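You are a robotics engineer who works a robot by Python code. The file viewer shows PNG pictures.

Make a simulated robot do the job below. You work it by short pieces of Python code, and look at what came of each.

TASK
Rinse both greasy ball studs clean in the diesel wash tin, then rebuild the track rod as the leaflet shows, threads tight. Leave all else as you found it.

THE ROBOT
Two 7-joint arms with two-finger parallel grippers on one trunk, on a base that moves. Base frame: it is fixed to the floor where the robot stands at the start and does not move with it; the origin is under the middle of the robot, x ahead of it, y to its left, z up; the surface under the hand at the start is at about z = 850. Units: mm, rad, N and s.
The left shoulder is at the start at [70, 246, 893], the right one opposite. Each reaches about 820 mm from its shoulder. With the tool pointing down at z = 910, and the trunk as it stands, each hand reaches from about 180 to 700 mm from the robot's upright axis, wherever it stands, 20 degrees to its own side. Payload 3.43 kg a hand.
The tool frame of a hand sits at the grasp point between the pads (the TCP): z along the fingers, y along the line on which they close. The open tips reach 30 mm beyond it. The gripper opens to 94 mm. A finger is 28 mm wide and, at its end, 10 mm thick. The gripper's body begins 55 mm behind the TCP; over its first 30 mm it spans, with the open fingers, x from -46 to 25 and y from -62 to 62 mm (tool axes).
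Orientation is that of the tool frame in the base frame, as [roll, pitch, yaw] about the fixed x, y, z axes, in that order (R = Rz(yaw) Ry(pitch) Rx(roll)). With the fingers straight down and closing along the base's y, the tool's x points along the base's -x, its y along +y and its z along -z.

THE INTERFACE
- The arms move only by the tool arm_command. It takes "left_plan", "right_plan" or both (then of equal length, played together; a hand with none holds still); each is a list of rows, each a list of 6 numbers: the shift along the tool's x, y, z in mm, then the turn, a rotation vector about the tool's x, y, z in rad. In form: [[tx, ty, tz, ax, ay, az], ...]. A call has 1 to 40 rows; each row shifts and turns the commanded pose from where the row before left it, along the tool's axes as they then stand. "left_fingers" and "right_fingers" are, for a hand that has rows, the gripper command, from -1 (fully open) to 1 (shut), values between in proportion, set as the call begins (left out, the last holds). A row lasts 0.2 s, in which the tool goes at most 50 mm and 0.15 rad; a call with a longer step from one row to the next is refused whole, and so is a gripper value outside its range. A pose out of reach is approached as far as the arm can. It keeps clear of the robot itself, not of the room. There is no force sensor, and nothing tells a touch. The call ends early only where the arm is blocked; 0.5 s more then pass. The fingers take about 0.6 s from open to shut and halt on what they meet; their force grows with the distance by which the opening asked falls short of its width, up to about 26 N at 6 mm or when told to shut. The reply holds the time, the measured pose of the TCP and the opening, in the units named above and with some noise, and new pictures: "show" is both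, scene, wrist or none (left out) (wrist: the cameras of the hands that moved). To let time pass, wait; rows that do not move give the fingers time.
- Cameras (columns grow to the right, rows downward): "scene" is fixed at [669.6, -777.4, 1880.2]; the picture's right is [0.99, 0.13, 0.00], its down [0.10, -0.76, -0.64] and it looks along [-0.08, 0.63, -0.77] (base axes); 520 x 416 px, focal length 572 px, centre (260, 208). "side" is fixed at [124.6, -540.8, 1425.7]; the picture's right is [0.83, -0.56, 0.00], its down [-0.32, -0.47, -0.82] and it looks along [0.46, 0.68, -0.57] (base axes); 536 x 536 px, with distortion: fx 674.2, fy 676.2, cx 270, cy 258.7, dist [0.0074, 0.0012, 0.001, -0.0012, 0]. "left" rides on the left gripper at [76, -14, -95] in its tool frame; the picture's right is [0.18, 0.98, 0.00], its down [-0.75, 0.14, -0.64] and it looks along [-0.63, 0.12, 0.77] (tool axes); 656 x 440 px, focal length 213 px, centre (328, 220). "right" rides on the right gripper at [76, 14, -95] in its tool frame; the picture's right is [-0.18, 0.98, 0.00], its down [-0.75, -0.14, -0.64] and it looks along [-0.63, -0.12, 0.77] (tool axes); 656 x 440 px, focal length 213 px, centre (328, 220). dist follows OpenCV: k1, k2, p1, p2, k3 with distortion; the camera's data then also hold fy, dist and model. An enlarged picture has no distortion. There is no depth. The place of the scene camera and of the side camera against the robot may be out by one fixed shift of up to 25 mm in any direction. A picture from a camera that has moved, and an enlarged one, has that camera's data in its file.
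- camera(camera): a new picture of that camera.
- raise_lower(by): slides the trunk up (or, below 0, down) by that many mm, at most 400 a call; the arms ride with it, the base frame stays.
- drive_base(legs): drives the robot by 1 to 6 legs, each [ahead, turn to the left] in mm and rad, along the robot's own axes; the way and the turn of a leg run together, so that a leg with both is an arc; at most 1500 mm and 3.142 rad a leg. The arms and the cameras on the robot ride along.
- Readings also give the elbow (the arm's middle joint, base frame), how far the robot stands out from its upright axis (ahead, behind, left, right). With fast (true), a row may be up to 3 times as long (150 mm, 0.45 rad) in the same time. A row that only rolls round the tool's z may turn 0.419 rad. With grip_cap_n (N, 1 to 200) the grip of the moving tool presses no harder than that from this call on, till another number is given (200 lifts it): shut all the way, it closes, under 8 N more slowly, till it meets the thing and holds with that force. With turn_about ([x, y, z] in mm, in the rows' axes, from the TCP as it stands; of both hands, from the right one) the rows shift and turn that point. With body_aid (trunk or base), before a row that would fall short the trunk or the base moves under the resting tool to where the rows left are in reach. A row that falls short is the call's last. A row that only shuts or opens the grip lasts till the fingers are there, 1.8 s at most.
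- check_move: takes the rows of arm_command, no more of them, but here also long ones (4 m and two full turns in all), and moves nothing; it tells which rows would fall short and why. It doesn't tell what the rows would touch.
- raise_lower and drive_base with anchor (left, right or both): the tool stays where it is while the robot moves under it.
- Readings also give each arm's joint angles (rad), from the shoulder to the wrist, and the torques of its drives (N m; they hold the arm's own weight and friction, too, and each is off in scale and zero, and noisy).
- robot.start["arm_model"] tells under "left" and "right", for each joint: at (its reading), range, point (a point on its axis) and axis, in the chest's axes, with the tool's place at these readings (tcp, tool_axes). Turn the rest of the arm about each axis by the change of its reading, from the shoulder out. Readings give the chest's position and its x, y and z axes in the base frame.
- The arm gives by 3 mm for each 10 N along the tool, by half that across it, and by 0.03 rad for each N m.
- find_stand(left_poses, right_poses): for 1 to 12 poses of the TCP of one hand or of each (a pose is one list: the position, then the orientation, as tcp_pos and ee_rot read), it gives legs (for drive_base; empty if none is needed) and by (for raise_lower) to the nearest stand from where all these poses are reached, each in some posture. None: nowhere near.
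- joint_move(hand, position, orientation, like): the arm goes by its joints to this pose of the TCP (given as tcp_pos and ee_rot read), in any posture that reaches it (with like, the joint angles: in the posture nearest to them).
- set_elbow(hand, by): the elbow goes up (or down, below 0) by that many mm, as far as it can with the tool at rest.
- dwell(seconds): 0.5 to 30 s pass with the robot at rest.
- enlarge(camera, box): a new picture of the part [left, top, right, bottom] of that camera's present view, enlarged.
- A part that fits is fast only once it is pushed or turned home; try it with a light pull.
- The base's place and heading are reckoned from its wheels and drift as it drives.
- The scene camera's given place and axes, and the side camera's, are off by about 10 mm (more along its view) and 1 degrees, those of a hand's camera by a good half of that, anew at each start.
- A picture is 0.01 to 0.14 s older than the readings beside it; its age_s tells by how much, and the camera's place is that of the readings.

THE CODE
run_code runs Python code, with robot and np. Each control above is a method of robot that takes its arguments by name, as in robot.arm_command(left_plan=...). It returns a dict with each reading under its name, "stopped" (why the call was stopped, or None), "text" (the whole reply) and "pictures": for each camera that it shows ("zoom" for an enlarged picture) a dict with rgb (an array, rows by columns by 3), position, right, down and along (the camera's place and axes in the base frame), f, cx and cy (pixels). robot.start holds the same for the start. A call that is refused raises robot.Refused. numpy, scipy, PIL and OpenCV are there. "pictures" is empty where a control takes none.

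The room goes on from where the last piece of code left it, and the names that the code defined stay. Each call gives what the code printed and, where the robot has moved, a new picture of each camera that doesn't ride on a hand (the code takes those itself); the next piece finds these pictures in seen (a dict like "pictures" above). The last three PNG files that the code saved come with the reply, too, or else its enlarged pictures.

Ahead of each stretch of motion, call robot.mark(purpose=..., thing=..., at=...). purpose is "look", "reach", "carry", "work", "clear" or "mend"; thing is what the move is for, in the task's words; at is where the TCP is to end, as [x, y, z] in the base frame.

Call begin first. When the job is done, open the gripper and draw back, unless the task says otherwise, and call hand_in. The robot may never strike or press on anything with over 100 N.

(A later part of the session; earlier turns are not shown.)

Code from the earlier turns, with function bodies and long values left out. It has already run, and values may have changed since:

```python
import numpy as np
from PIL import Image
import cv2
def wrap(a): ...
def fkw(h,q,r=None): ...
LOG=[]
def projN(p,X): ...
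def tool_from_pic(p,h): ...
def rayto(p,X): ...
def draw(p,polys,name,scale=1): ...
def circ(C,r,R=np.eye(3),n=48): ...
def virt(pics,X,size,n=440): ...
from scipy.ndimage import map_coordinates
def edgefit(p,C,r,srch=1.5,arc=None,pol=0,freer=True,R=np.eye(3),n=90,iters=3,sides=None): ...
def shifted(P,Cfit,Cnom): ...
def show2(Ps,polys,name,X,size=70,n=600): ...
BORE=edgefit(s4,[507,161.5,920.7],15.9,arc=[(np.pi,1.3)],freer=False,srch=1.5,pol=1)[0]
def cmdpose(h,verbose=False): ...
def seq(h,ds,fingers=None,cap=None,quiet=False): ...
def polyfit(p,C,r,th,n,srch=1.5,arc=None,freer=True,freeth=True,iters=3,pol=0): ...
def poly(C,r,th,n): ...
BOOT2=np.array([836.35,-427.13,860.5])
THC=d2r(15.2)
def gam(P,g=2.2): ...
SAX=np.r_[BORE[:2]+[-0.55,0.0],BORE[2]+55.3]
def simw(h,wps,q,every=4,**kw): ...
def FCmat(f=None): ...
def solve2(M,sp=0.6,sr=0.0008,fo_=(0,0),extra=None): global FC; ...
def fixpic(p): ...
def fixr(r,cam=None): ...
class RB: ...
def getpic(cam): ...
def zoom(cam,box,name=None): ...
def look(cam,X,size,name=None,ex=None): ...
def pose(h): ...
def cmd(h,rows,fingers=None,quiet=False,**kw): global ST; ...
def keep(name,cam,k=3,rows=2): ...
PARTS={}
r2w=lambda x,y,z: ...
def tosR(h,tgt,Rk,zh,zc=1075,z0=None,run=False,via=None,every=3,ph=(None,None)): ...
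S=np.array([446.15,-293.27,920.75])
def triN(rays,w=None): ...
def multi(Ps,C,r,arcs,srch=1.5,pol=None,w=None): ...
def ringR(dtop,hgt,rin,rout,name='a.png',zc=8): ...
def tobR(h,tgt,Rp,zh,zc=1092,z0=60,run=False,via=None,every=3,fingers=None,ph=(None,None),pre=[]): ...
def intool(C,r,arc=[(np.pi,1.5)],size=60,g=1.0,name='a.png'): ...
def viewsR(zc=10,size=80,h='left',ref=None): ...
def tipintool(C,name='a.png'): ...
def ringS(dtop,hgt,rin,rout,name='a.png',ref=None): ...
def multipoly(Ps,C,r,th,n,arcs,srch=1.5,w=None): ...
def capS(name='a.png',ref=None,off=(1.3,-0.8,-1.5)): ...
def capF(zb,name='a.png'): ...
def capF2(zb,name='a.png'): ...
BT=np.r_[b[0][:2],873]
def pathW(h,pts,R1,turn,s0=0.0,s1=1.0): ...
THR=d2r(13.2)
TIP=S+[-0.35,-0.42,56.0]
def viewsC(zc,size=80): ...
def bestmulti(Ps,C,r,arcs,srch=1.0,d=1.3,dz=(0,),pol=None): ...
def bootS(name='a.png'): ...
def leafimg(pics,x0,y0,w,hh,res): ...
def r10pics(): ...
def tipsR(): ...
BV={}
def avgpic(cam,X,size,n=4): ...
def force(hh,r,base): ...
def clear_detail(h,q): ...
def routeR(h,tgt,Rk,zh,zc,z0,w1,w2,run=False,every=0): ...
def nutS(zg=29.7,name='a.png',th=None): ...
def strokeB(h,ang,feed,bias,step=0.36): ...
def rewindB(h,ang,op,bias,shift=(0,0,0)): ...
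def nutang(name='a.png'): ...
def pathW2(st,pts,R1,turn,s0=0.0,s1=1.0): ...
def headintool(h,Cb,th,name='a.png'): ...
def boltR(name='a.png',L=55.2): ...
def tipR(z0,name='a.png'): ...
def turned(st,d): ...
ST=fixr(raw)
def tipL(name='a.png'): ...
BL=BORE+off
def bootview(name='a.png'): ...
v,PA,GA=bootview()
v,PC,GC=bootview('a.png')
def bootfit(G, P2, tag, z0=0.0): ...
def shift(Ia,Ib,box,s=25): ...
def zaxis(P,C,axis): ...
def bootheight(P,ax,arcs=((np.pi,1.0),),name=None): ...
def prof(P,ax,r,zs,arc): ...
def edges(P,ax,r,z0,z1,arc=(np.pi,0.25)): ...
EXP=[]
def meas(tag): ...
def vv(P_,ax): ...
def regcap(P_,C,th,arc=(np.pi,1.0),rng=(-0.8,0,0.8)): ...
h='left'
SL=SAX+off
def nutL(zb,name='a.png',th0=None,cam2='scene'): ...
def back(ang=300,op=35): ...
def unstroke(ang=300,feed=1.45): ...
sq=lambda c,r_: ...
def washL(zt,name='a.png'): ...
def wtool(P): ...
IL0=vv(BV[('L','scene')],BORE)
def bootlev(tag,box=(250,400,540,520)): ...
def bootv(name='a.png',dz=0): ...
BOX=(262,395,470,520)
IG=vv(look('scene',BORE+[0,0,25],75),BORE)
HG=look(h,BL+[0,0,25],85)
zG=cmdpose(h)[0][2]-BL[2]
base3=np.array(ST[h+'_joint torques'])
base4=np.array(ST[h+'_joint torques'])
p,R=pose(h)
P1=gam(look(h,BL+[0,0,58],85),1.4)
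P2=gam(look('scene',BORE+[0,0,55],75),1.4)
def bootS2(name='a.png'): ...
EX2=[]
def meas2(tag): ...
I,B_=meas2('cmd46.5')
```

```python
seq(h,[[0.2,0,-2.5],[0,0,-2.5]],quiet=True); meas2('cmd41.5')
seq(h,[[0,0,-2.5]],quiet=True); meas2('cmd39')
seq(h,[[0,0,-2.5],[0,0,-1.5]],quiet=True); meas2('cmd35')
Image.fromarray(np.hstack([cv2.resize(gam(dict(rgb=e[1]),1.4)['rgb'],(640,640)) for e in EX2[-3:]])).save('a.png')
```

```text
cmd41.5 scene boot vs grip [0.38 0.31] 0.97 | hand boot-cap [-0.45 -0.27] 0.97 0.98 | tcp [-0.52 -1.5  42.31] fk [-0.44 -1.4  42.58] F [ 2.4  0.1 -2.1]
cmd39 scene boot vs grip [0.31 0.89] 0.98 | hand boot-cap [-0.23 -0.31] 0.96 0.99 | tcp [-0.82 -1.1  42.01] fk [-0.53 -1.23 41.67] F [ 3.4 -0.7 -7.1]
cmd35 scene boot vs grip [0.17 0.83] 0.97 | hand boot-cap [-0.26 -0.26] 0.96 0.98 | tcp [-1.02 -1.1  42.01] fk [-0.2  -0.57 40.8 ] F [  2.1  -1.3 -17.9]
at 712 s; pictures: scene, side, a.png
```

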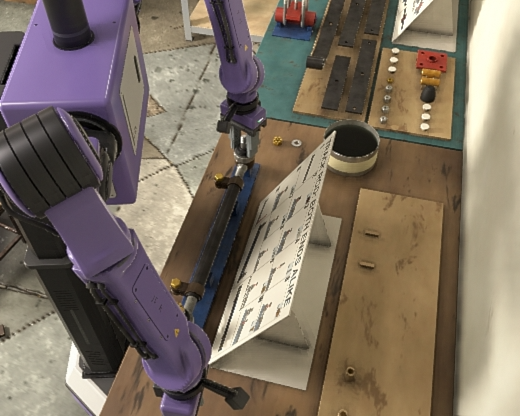

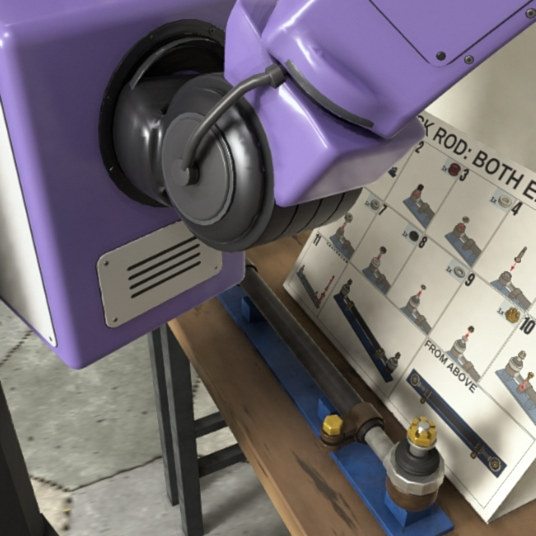

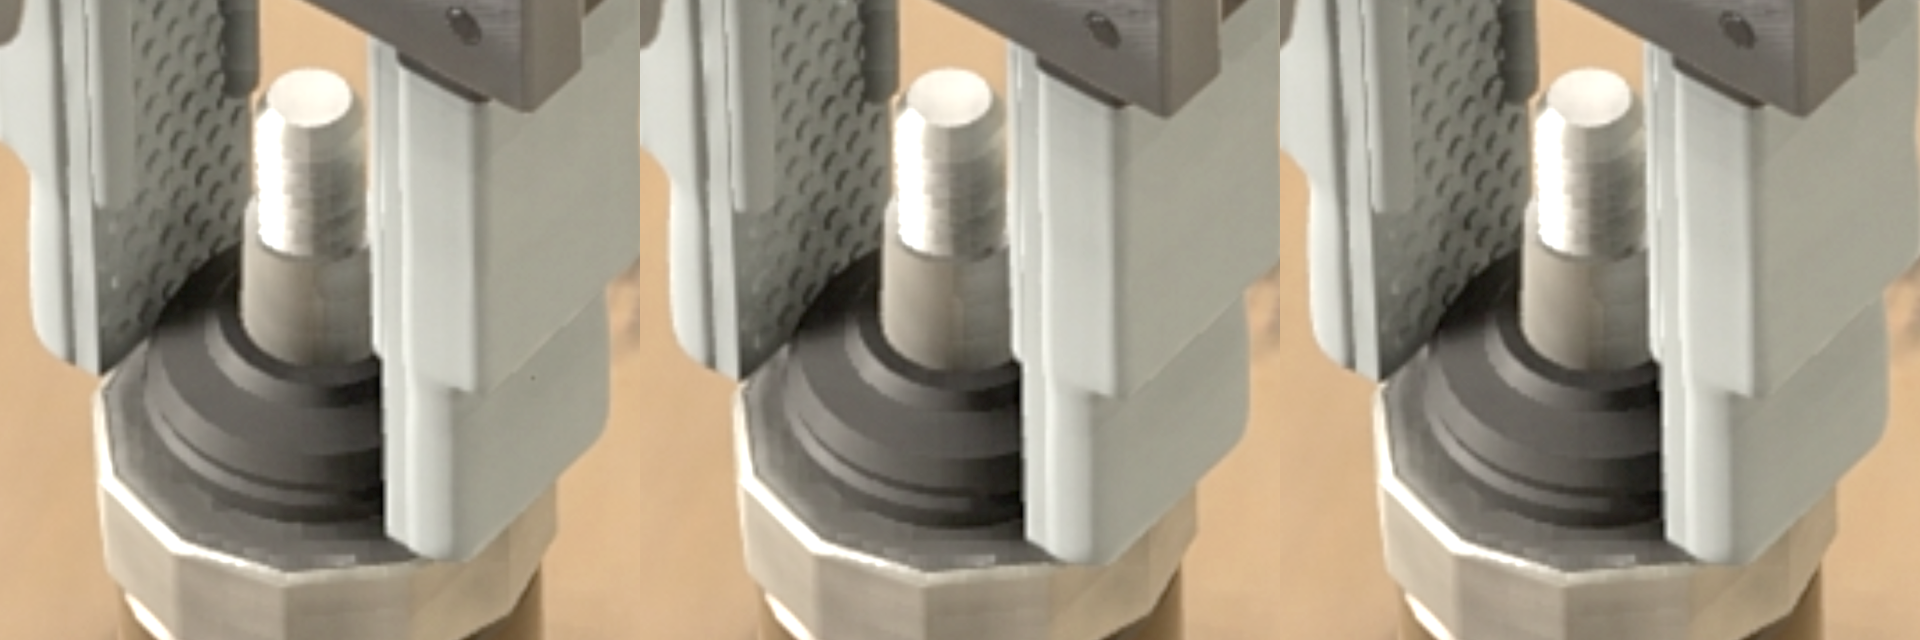

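```python
seq(h,[[0,0,3.5],[0,0,3.0],[0,0,1.7]],quiet=True); meas2('cmd43.2')
Image.fromarray(np.hstack([cv2.resize(gam(dict(rgb=e[1]),1.4)['rgb'],(640,640)) for e in EX2[-2:]])).save('a.png')
```

```text
cmd43.2 scene boot vs grip [0.28 0.84] 0.97 | hand boot-cap [-0.26 -0.25] 0.95 0.98 | tcp [-0.92 -1.1  42.01] fk [-1.81 -1.15 41.81] F [1.8 1.3 7.9]
at 713 s; pictures: scene, side, a.png
```

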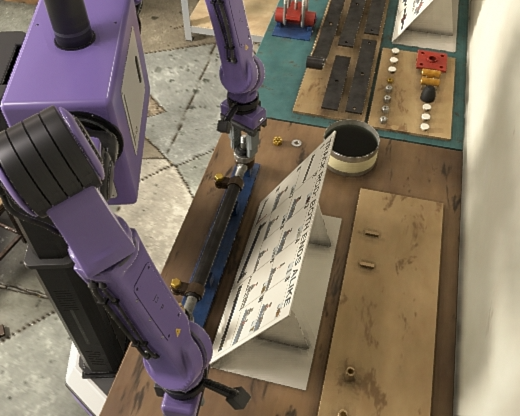

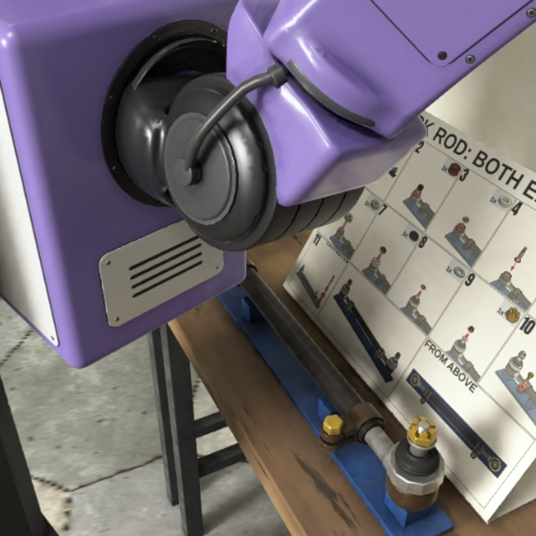

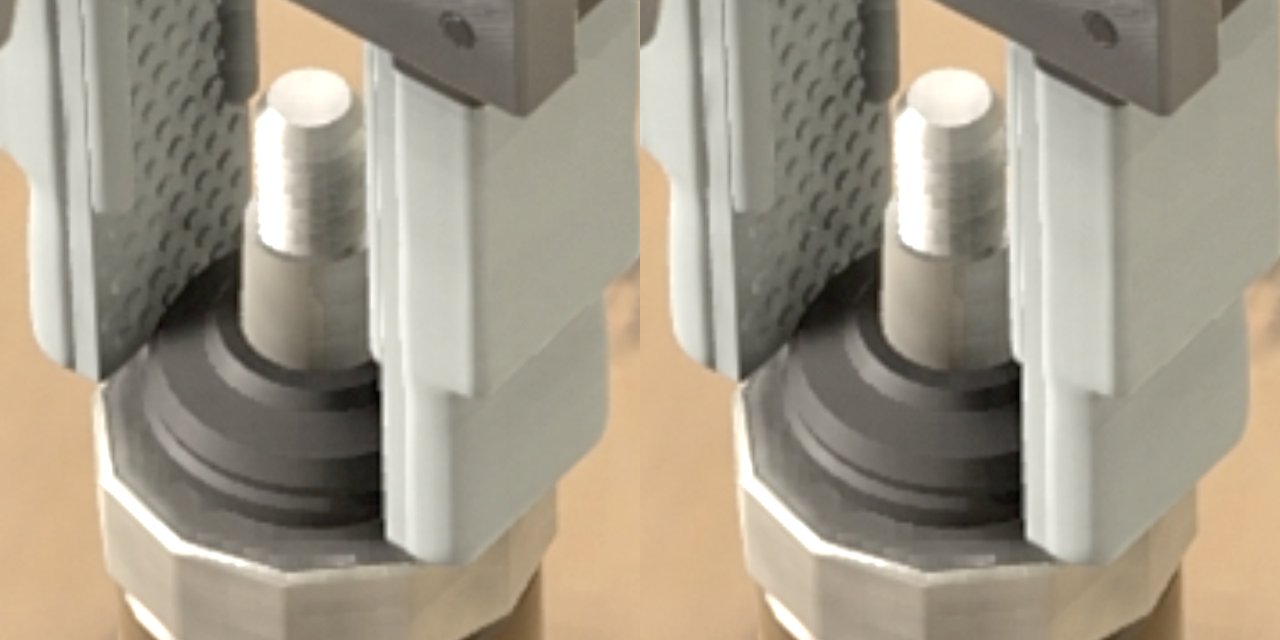

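```python
seq(h,[[0,0,1.1]],quiet=True); meas2('cmd44.3')
Image.fromarray(np.hstack([cv2.resize(gam(dict(rgb=e[1]),1.4)['rgb'],(640,640)) for e in EX2[-2:]])).save('a.png')
```

```text
cmd44.3 scene boot vs grip [ 0.27 -1.21] 0.96 | hand boot-cap [-0.44  0.59] 0.97 0.97 | tcp [-1.02 -1.29 44.01] fk [-1.2  -1.37 45.04] F [-0.2  0.8 -0. ]
at 714 s; pictures: scene, side, a.png
```

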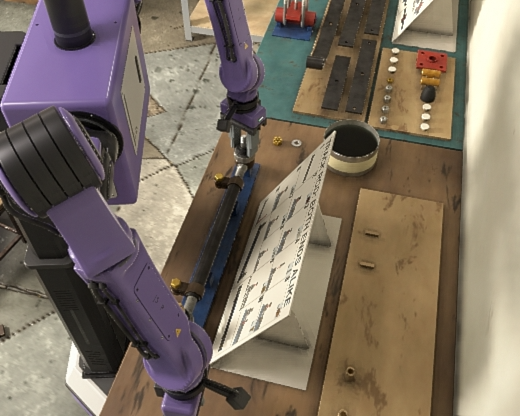

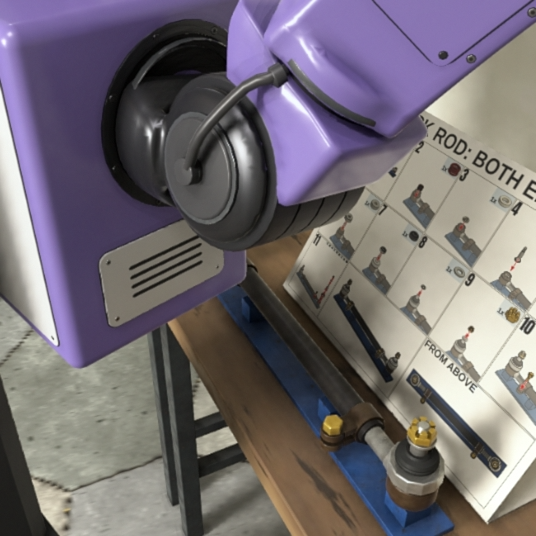

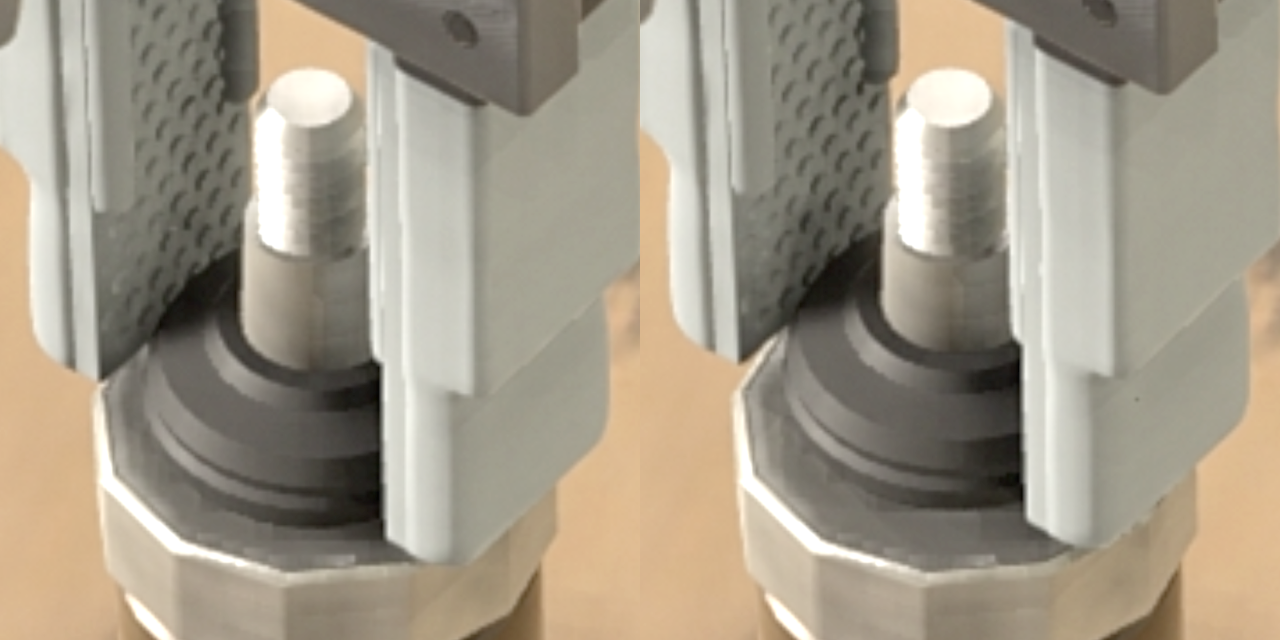

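```python
def sample(P,X):
    u,v,z=projN(P,X); g=P['_g'] if '_g' in P else None
    if g is None: g=P['_g']=cv2.GaussianBlur(np.log(P['rgb'].astype(np.float32).mean(2)+12),(0,0),0.9)
    return map_coordinates(g,[v-0.5,u-0.5],order=1,mode='nearest')
def unwrap_view(P,ax,r0,r1,z,n=360):
    away=ax-P['position']; a0=np.arctan2(away[1],away[0]); ang=a0+np.linspace(0,2*np.pi,n); rr=np.linspace(r0,r1,200)
    X=ax+np.stack([rr[:,None]*np.cos(ang),rr[:,None]*np.sin(ang),z+0*rr[:,None]*ang],-1); return sample(P,X)
VR=[dict(BV[('R','scene')]),dict(BV[('R','side')])]; VL=[dict(BV[('L','scene')]),dict(BV[('L','side')])]
def capfit(Pv,C,th,arcs):
    out=[]
    for P_,a in zip(Pv,arcs):
        c=[polyfit(P_,C+[dx,dy,0],24.0,th,12,arc=a,srch=0.5,freer=True,freeth=True) for dx in(-0.5,0,0.5) for dy in (-0.5,0,0.5)]; b=max(c,key=lambda x:x[3]); out.append(b); print('  cap',np.round(b[0]-C,2),round(b[1],2),round(np.degrees(b[2]-th),1),round(b[3],2))
    return out
def ringfit(Pv,C,r,arcs,pol=0):
    out=[]
    for P_,a in zip(Pv,arcs):
        G=gam(P_,1.8); c=[edgefit(G,C+[dx,dy,0],r,arc=a,srch=0.6,freer=True,pol=pol) for dx in(-0.5,0,0.5) for dy in (-0.5,0,0.5)]; b=max(c,key=lambda x:x[2]); out.append(b); print('  ring',r,np.round(b[0]-C,2),round(b[1],2),round(b[2],2))
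    return out
ims=[]
for tag,Pv,ax,th,ca,ra in (('R',VR,S,THR,[[(np.pi,2.0)]]*2,[[(np.pi,2.0)]]*2),('L',VL,BORE,THC,[[(np.pi,1.9)],[(np.pi+0.5,1.2)]],[[(np.pi,1.9)],[(np.pi+0.7,1.0)]])):
    print(tag); cf=capfit(Pv,ax+[0,0,8.2],th,ca); rf=ringfit(Pv,ax+[0,0,23.6],11.3,ra)
    for P_,c_,r_ in zip(Pv,cf,rf): ims.append(draw(virt([gam(P_,1.7)],ax+[0,0,15],56,900),[(poly(*c_[:3],12),(0,255,0)),(circ(r_[0],r_[1]),(0,255,255))],'tmp.jpg'))
Image.fromarray(np.vstack([np.hstack(ims[:2]),np.hstack(ims[2:])])).save('a.png')
```

```text
R
  cap [-0.31 -0.28  0.  ] 24.46 0.3 0.82
  cap [-0.29 -0.43  0.  ] 23.74 0.4 0.7
  ring 11.3 [-0.2  0.1  0. ] 11.38 0.96
  ring 11.3 [-0.02  0.25  0.  ] 11.44 0.96
L
  cap [ 0.16 -1.    0.  ] 23.57 -1.0 0.84
  cap [ 0.49 -0.84  0.  ] 23.45 -2.2 0.83
  ring 11.3 [-0.18 -0.2   0.  ] 11.35 0.96
  ring 11.3 [0.65 0.66 0.  ] 11.52 0.96
at 714 s; pictures: a.png
```

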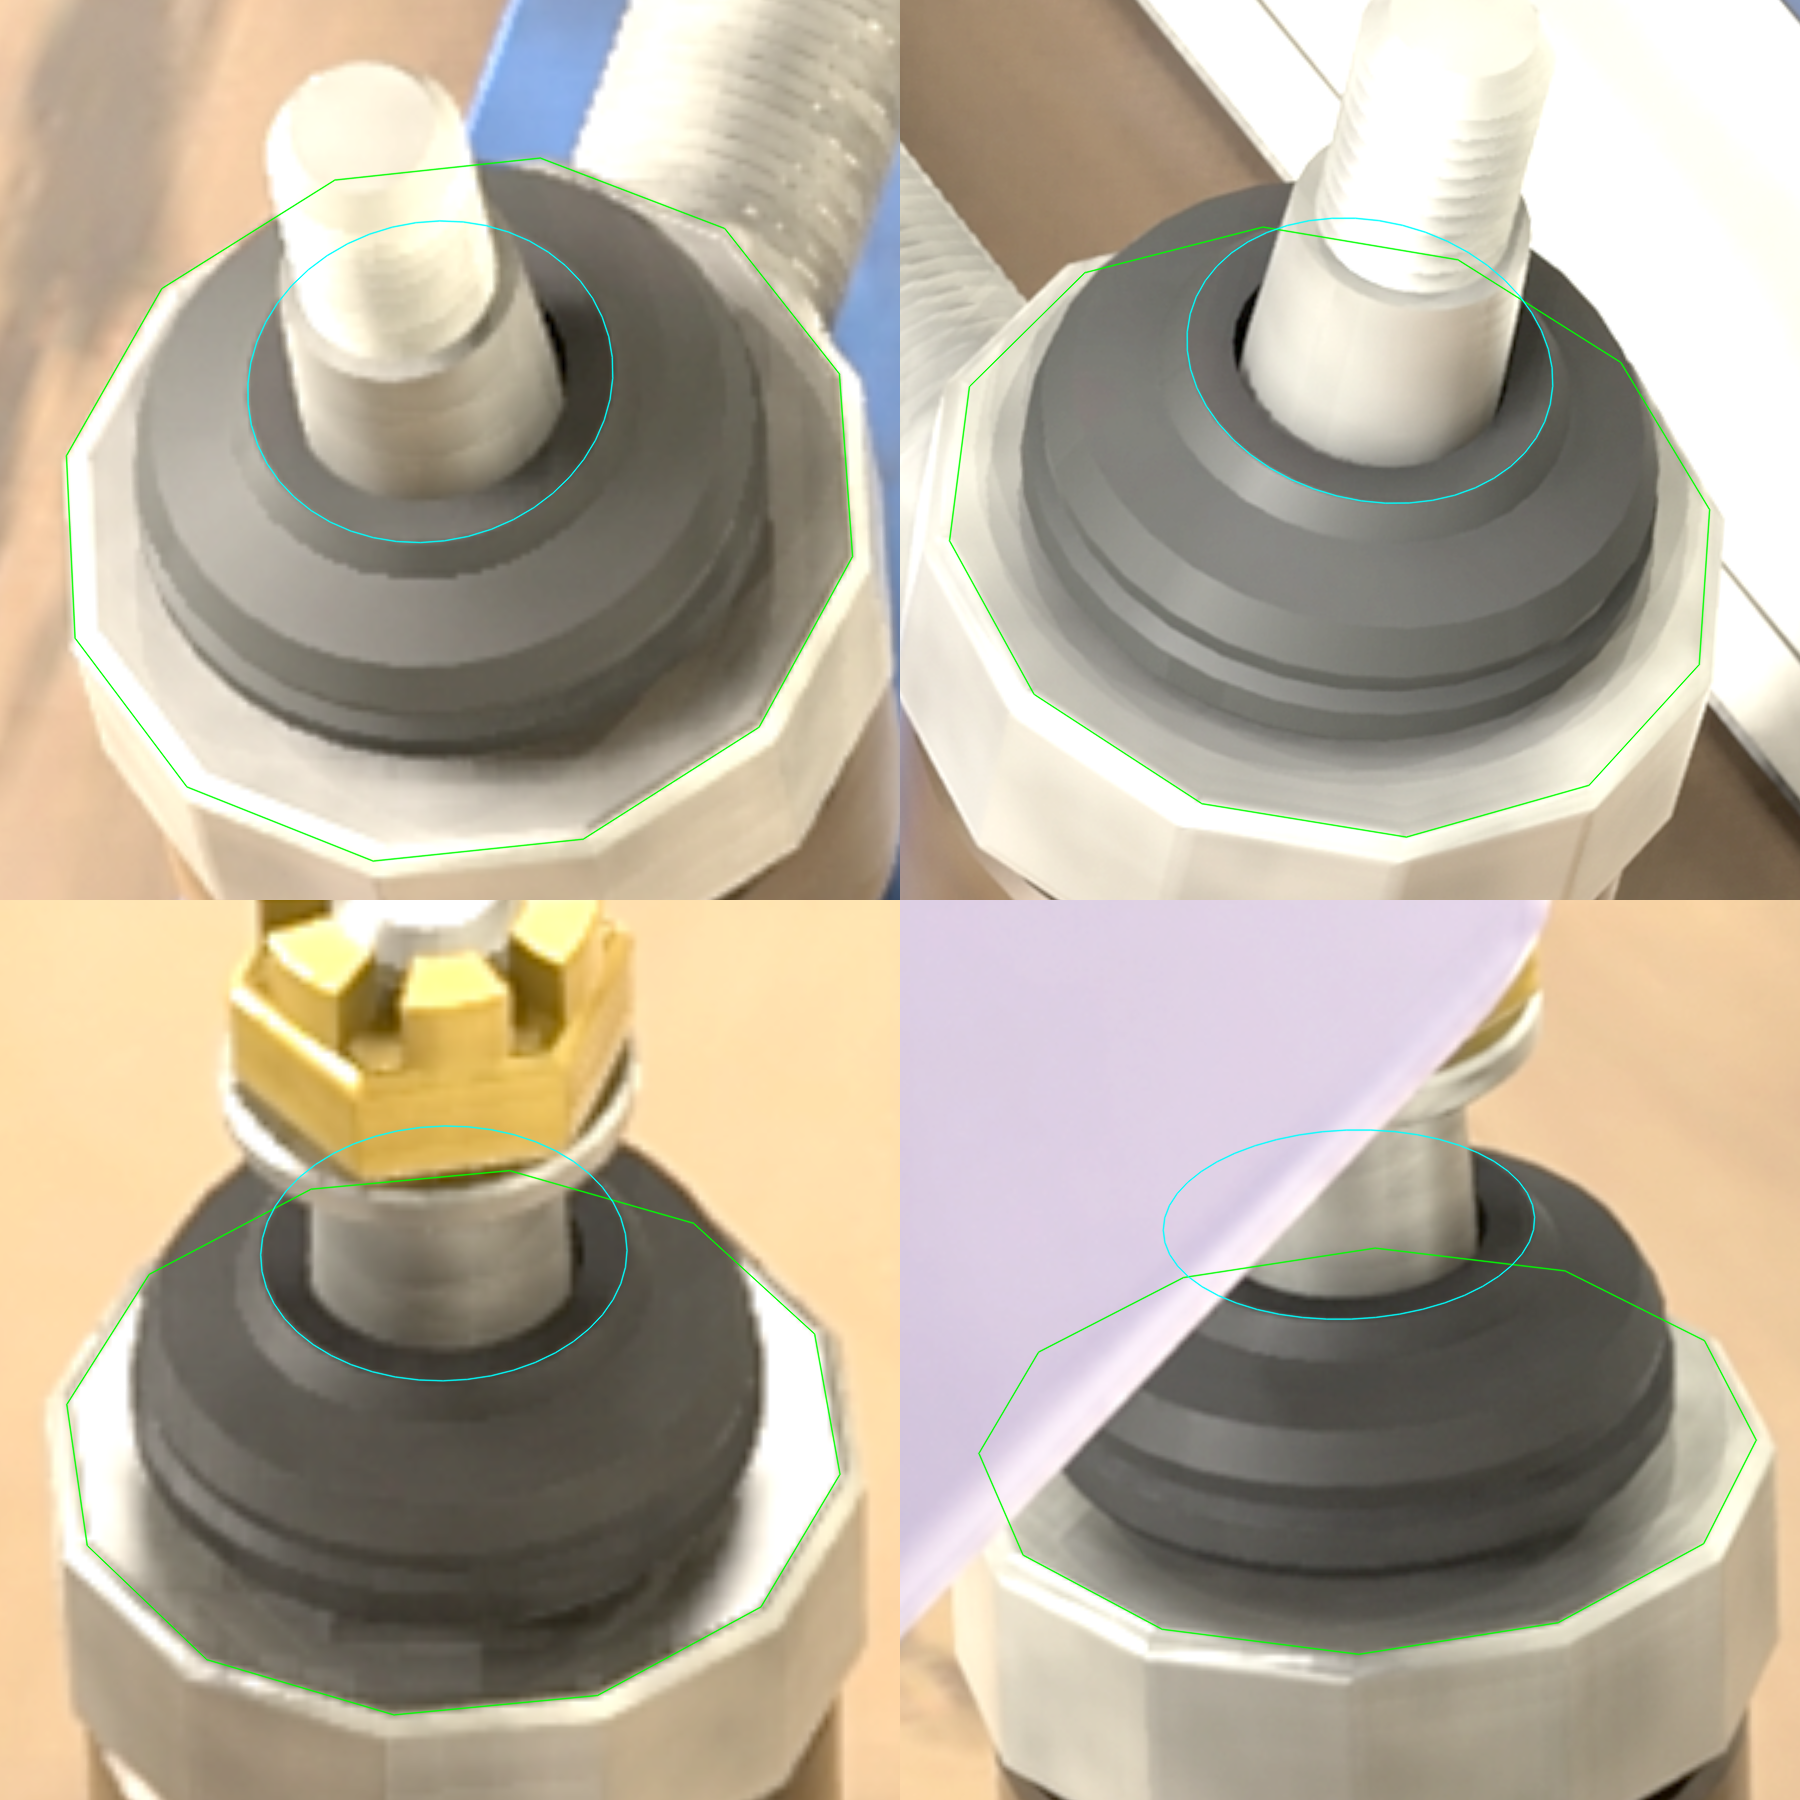

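```python
def tipfit(P_,C,d=3.0,st=0.75):
    G=gam(P_,1.0); c=[edgefit(G,C+[dx,dy,0],4.55,srch=0.5,freer=False) for dx in np.arange(-d,d+.1,st) for dy in np.arange(-d,d+.1,st)]; return max(c,key=lambda a:a[2])
def ringtri(Pv,C,arcs,r=11.37,pols=None):
    Gs=[gam(P_,1.5) for P_ in Pv]; b=bestmulti(Gs,C,r,arcs,srch=0.6,d=0.6,dz=(-1,0,1),pol=pols); return b,Gs
ims=[]
# right
t=[tipfit(P_,TIP,1.0,0.5) for P_ in VR]; print('R tips',[(np.round(x[0]-TIP,2),round(x[2],2)) for x in t])
Q=[shifted(P_,x[0],TIP) for P_,x in zip(VR,t)]; b,Gs=ringtri(Q,TIP-[0,0,32.2],[[(np.pi,2.0)]]*2); print('R ring-tip',np.round(b[0]-TIP,2),b[1:])
tL=tipfit(VL[0],SAX,1.0,0.5); print('L scene tip',np.round(tL[0]-SAX,2),tL[2]); dS=shifted(VL[0],tL[0],SAX)['position']-VL[0]['position']
def lefttri(tag,G_,P2,arcs):
    Q2=dict(P2); Q2['position']=P2['position']+dS; t1=tipfit(G_,SL+[0,0,0.7]); Q1=shifted(G_,t1[0],SAX)
    b,Gs=ringtri([Q1,Q2],SAX-[0,0,32.2],arcs); print(tag,'ring-tip',np.round(b[0]-SAX,2),b[1:],'tipfit',round(t1[2],2))
    return np.hstack([draw(virt([g],SAX-[0,0,28],48,450),[(circ(b[0],11.37),(0,255,255)),(circ(SAX,4.55),(0,255,0))],'tmp.jpg') for g in Gs])
arcsA=[[(np.pi,1.3)],[(np.pi+0.7,0.9)]]
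for tag,G_,P2 in [('A',GA,PA),('C',GC,PC)]+[(e[0],e[2],e[1]) for e in EXP]: ims.append(lefttri(tag,G_,P2,arcsA))
Image.fromarray(np.vstack([np.hstack(ims[i:i+2]) for i in (0,2,4)])).save('a.png')
```

```text
R tips [(array([ 0.07, -0.11,  0.  ]), 0.88), (array([-0.  , -0.01,  0.  ]), 0.93)]
R ring-tip [  0.13   0.5  -32.17] ([0.0, 0.0], [0.96, 0.96])
L scene tip [0.08 0.   0.  ] 0.9
A ring-tip [  0.5   -0.72 -30.89] ([0.12, 0.12], [0.32, 0.84]) tipfit 0.79
C ring-tip [  0.72   0.14 -33.25] ([0.38, 0.38], [0.84, 0.76]) tipfit 0.86
touch cmd39.5 ring-tip [  0.6    0.31 -31.77] ([0.28, 0.28], [0.86, 0.88]) tipfit 0.8
press cmd30 ring-tip [  0.76   0.16 -33.35] ([0.43, 0.43], [0.89, 0.88]) tipfit 0.81
unload cmd39.6 ring-tip [  0.71   0.11 -33.18] ([0.32, 0.32], [0.84, 0.8]) tipfit 0.88
pull cmd41.1 ring-tip [  0.75  -0.42 -30.01] ([0.23, 0.23], [0.76, 0.88]) tipfit 0.79
at 714 s; pictures: a.png
```

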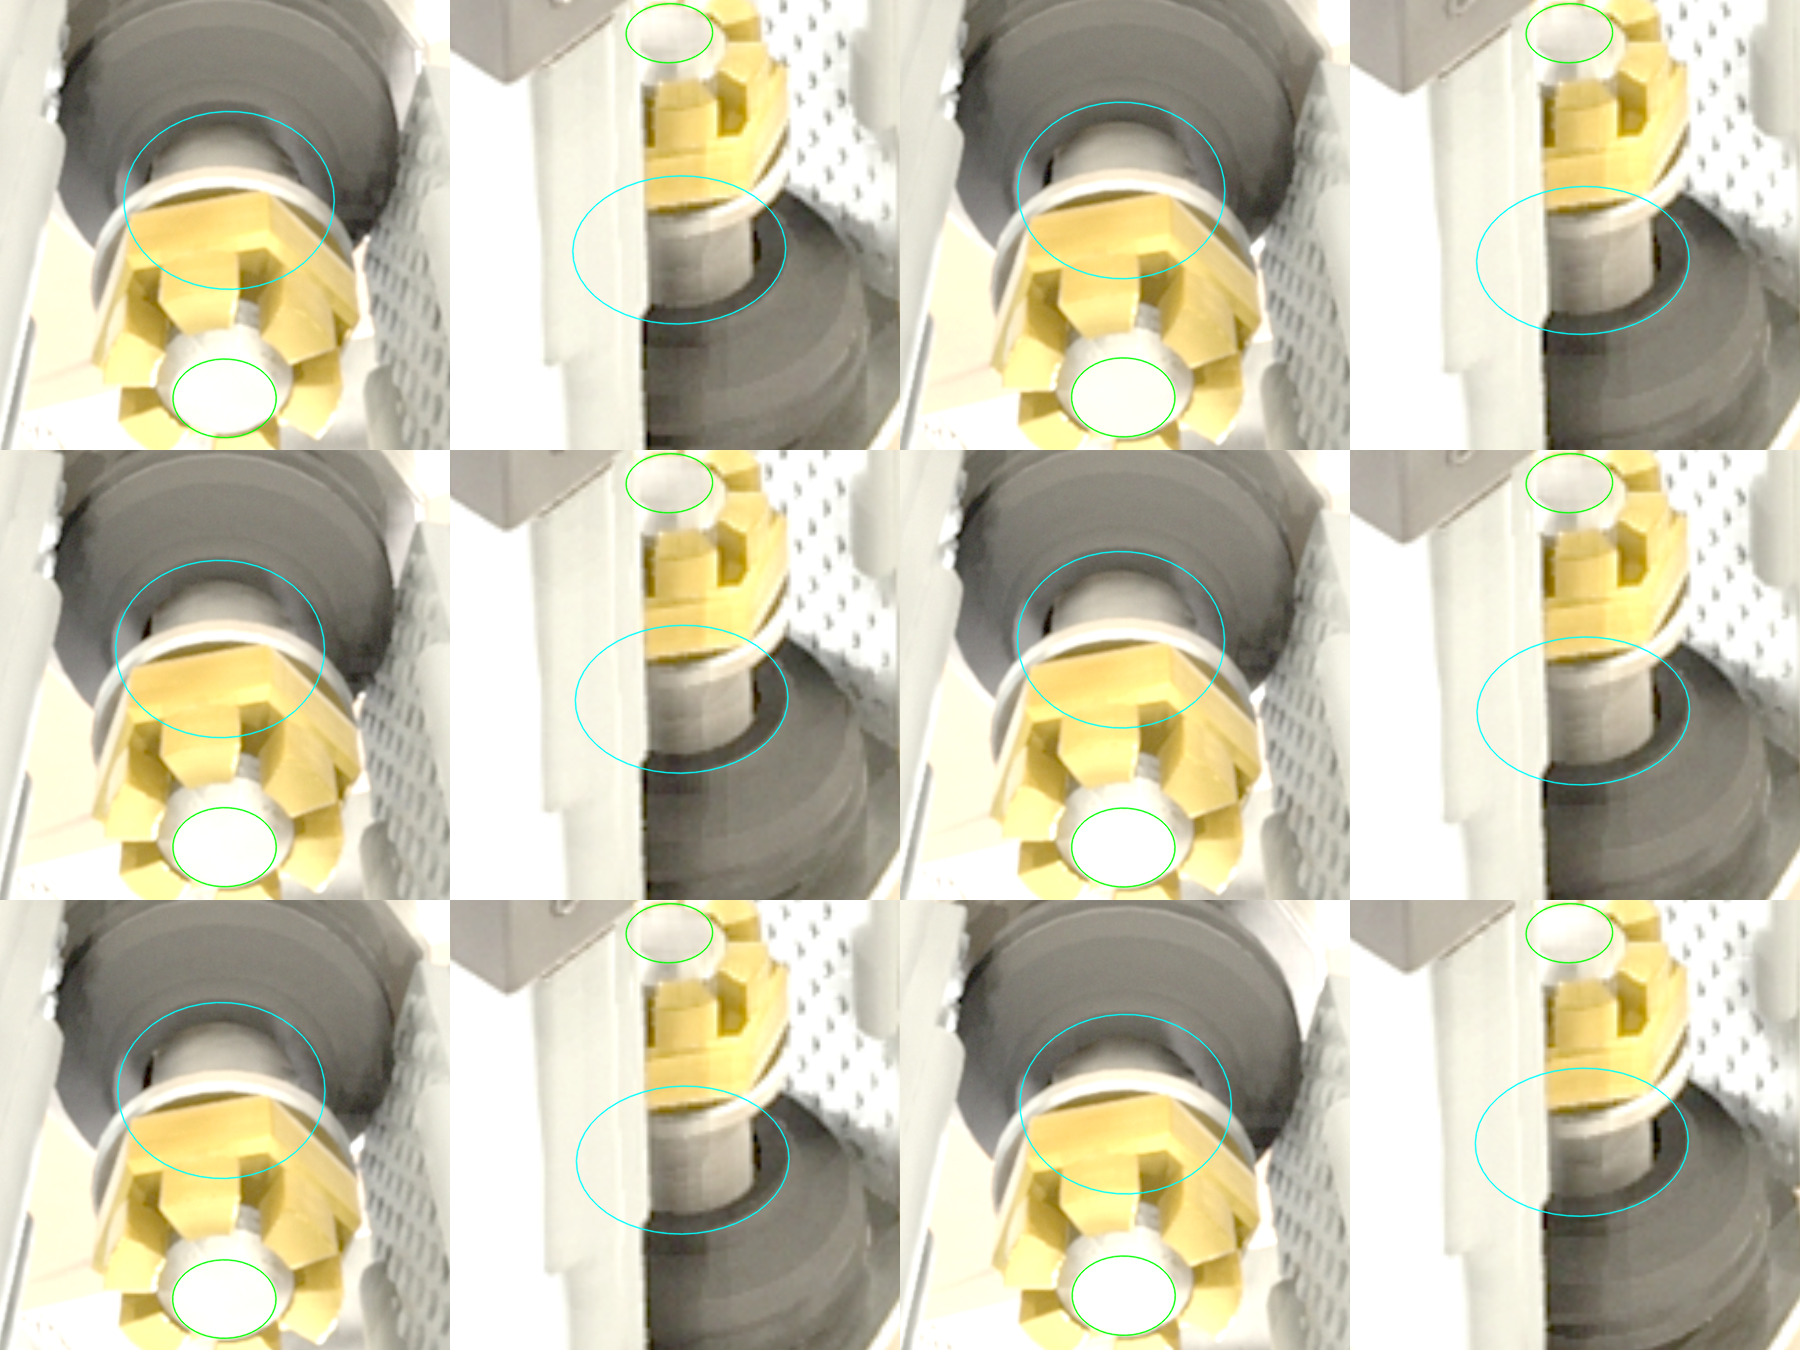

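```python
def edgescore(P_,X,N,d=0.18):
    return np.abs(sample(P_,X+N*d)-sample(P_,X-N*d))
def polypts(r,th,a0,arc):
    A_=[];T_=[]
    for k in range(12):
        a=th+k*np.pi/6
        for t in np.linspace(-0.8,0.8,14)*r*np.tan(np.pi/12):
            if any(abs(wrap(a+np.arctan2(t,r)-a0-c))<=w for c,w in arc): A_.append(a);T_.append(t)
    a=np.array(A_);t=np.array(T_); N=np.c_[np.cos(a),np.sin(a),0*a]; return r*N+t[:,None]*np.c_[-np.sin(a),np.cos(a),0*a],N
def capreg(P_,C,th,arc,rng=3.5,geo=(23.6,0.0,24.8,-1.2,-15.5)):
    away=C-P_['position']; a0=np.arctan2(away[1],away[0]); Xi,Ni=polypts(geo[0],th,a0,arc); Xo,No=polypts(geo[2],th,a0,arc); nb=[(np.pi,0.9)]; Xb,Nb=polypts(geo[2],th,a0,nb)
    def sc(d):
        c=C+np.r_[d,0]; return np.sqrt(edgescore(P_,c+Xi,Ni)).mean()+np.sqrt(edgescore(P_,c+Xo+[0,0,geo[3]],No)).mean()
    g=np.arange(-rng,rng+.01,0.25); best=max(((sc([a,b]),a,b) for a in g for b in g)); g=np.arange(-0.25,0.26,0.05); best=max(((sc([best[1]+a,best[2]+b]),best[1]+a,best[2]+b) for a in g for b in g))
    return C+[best[1],best[2],0],best[0]
PRh=dict(look('right',S+[0,0,15],75)); ims=[]; RES={}
for tag,P_,ax,th,arc,rarc,rng in (('Rscene',VR[0],S,THR,[(np.pi,2.0)],[(np.pi,2.0)],1.5),('Rside',VR[1],S,THR,[(np.pi,2.0)],[(np.pi,2.0)],1.5),('Rhand',PRh,S,THR,[(np.pi,1.6)],[(np.pi,1.7)],6),('Lscene',VL[0],BORE,THC,[(np.pi,1.9)],[(np.pi,1.9)],1.5),('Lside',VL[1],BORE,THC,[(np.pi+0.3,1.3)],[(np.pi+0.7,1.0)],1.5)):
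    C=ax+[0,0,7.5]; c,s_=capreg(P_,C,th,arc,rng); Q=shifted(P_,c,C); G=gam(Q,1.8)
    r_=max((edgefit(G,C+[dx,dy,15.5],11.37,arc=rarc,srch=0.6,freer=False) for dx in(-1.2,-0.6,0,0.6,1.2) for dy in (-1.2,-0.6,0,0.6,1.2)),key=lambda a:a[2])
    o,d=rayto(Q,r_[0]); X=zaxis(Q,r_[0],C); RES[tag]=(o-C,d)
    print(tag,'cap shift',np.round(c-C,2),round(s_,3),'ring over cap (on axis)',np.round(X-C,2),round(r_[2],2),'elev',round(np.degrees(np.arcsin(-d[2]))),'az',np.round(d[:2]/np.linalg.norm(d[:2]),2))
    ims.append(draw(virt([gam(Q,1.15)],ax+[0,0,13],56,640),[(poly(C,23.6,th,12),(0,255,0)),(poly(C-[0,0,1.2],24.8,th,12),(255,0,255)),(circ(r_[0],11.37),(0,255,255))],'tmp.jpg'))
print('R',triN([RES[k] for k in ('Rscene','Rside','Rhand')])); print('L',triN([RES[k] for k in ('Lscene','Lside')]))
Image.fromarray(np.vstack([np.hstack(ims[:3]),np.hstack(ims[3:]+[ims[0]*0])])).save('a.png')
```

```text
Rscene cap shift [0.25 0.05 0.  ] 0.781 ring over cap (on axis) [-0.37 -0.16 16.46] 0.96 elev 60 az [-0.39  0.92]
Rside cap shift [-0.1  -0.05  0.  ] 0.642 ring over cap (on axis) [-0.11  0.14 16.28] 1.0 elev 49 az [0.8 0.6]
Rhand cap shift [-3.6  -0.35  0.  ] 0.658 ring over cap (on axis) [-0.15 -0.1  16.35] 0.96 elev 25 az [-0.57  0.82]
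Lscene cap shift [-0.1  -0.35  0.  ] 0.704 ring over cap (on axis) [ 0.07  0.01 16.14] 0.96 elev 44 az [-0.15  0.99]
Lside cap shift [0.9 0.4 0. ] 0.719 ring over cap (on axis) [-0.18  0.1  16.03] 1.0 elev 31 az [0.49 0.87]
R (array([-0.28, -0.01, 16.36]), [0.15, 0.12, 0.09])
L (array([ 0.  ,  0.39, 15.8 ]), [0.02, 0.02])
at 714 s; pictures: a.png
```

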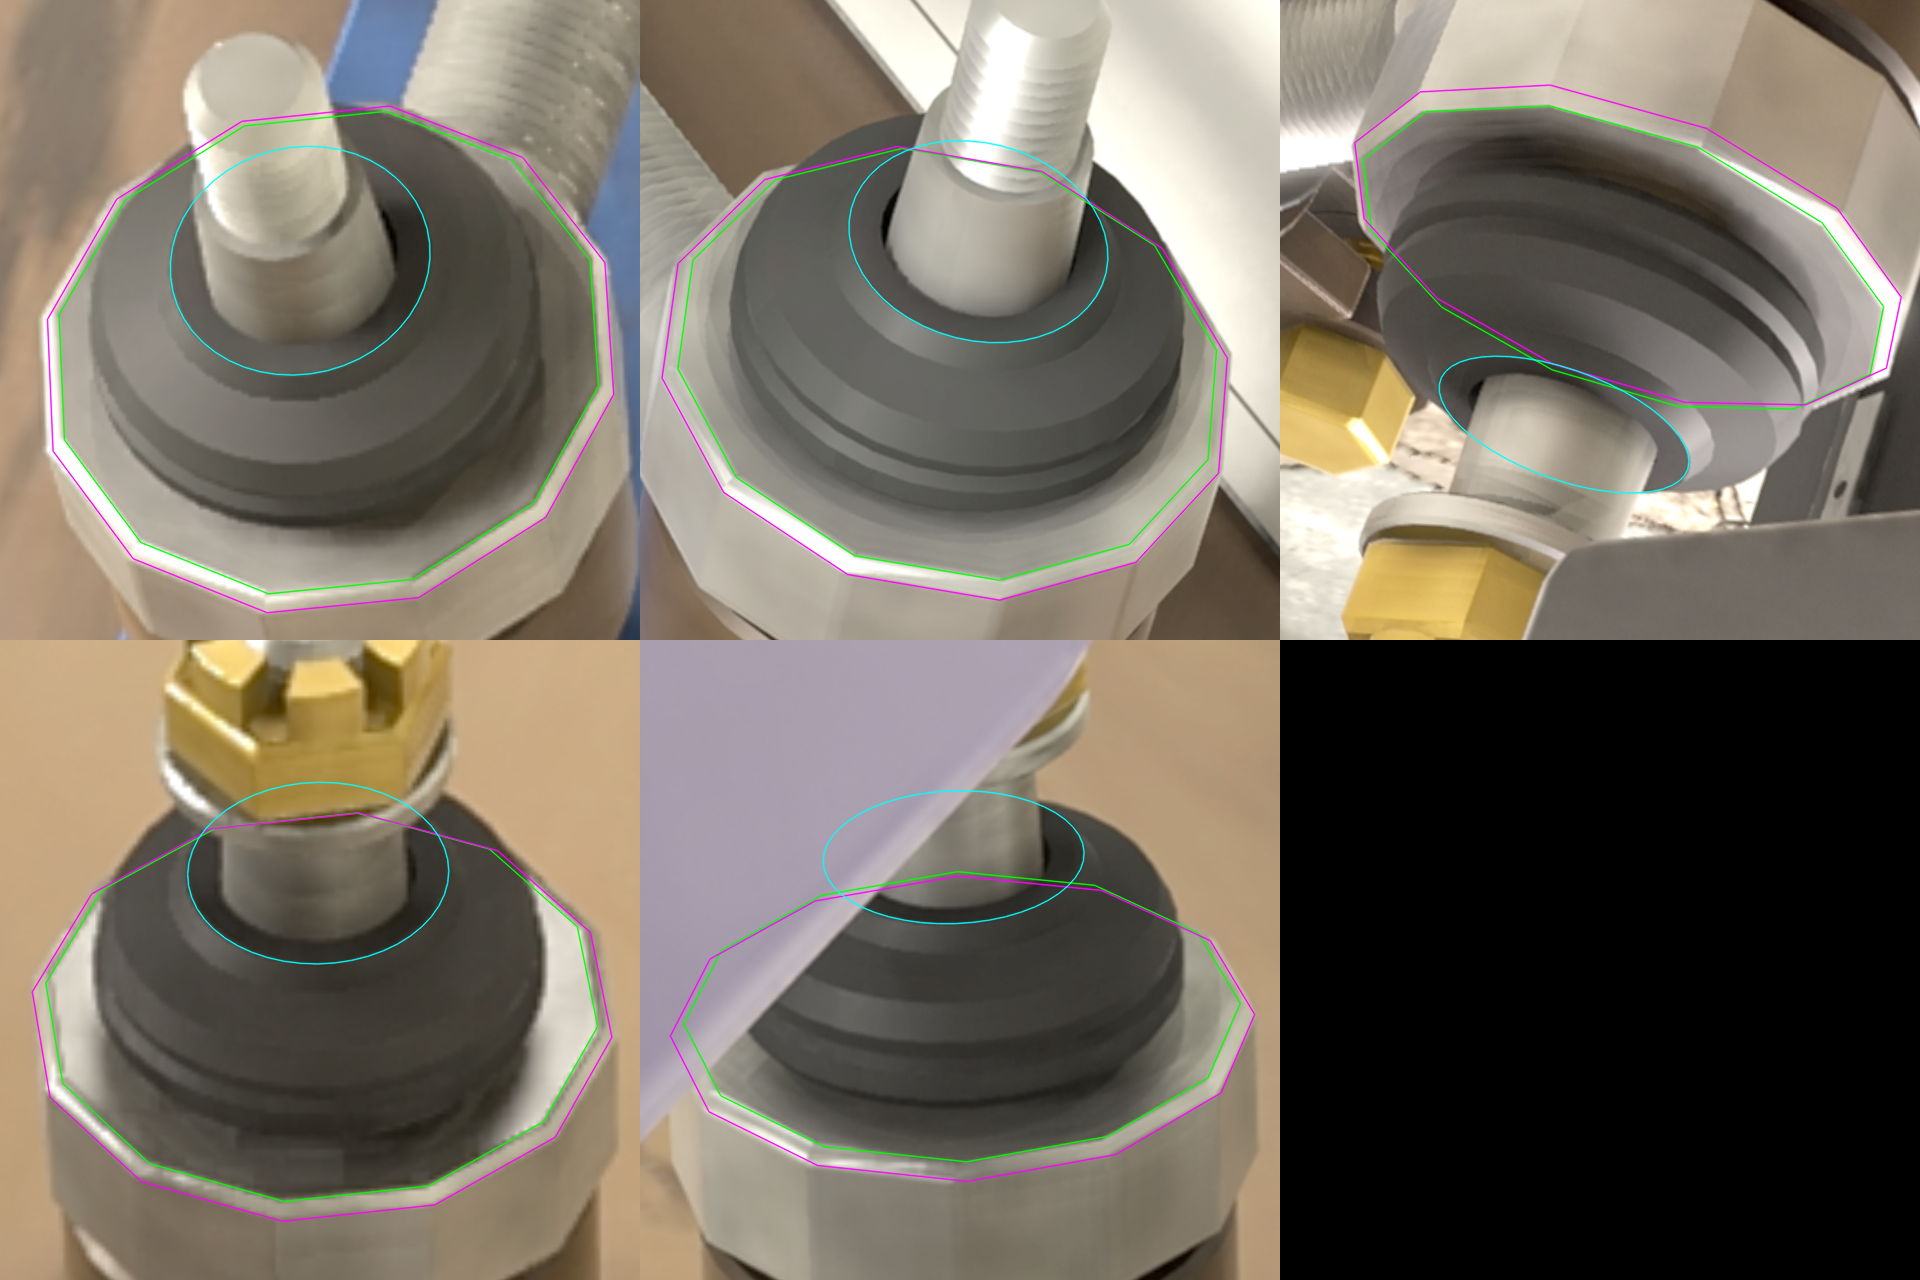

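```python
print(BT,BOOT2,PARTS if isinstance(PARTS,dict) else '')
for i in range(66,70): print(i,LOG[i][0],LOG[i][2],LOG[i][3]['right_tcp_pos'],LOG[i][3]['right_opening'])
for i in range(175,180): print(i,LOG[i][0],LOG[i][2],LOG[i][3]['left_tcp_pos'],LOG[i][3]['left_opening'])
z1=zoom('side',[388,335,452,399]); z2=zoom('side',[455,350,519,414]); z3=zoom('side',[440,290,504,354])
Image.fromarray(np.hstack([cv2.resize(gam(z,1.3)['rgb'],(640,640),interpolation=cv2.INTER_CUBIC) for z in (z1,z2,z3)])).save('a.png')
Pn=look(h,BL+[0,0,16],70); Ps_=look('scene',BORE+[0,0,14],60)
Image.fromarray(np.hstack([virt([gam(Pn,1.8)],BL+[0,0,14],60,800)['rgb'],virt([gam(PRh,1.8)],S+[0,0,12],50,800)['rgb'][::-1,::-1]])).save('b.png')
```

```text
[937.82  53.49 873.  ] [ 836.35 -427.13  860.5 ] {'sp': array([ 929.12, -115.76,  874.  ]), 'wh': array([ 786.86, -136.28,  867.  ]), 'or': array([856.11,  45.13, 870.  ]), 'boot': array([938.53,  54.18, 866.  ]), 'w': array([818.74,  56.42, 863.  ])}
66 right None [836.0, -420.4, 915.4] 60.7
67 right -0.1063829787234043 [837.3, -425.3, 888.9] 51.8
68 right 1 [835.9, -425.7, 890.0] 37.8
69 right None [506.9, 163.0, 1012.8] 37.8
175 left 1 [443.67, -293.12, 947.85] 51.1
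176 left -0.2978723404255319 [939.86, 56.79, 917.33] 60.9
177 left -0.14893617021276606 [937.86, 53.65, 890.83] 54.2
178 left 1 [938.15, 53.44, 890.53] 38.3
179 left None [442.26, -290.27, 1017.64] 38.2
at 714 s; pictures: a.png, b.png
```

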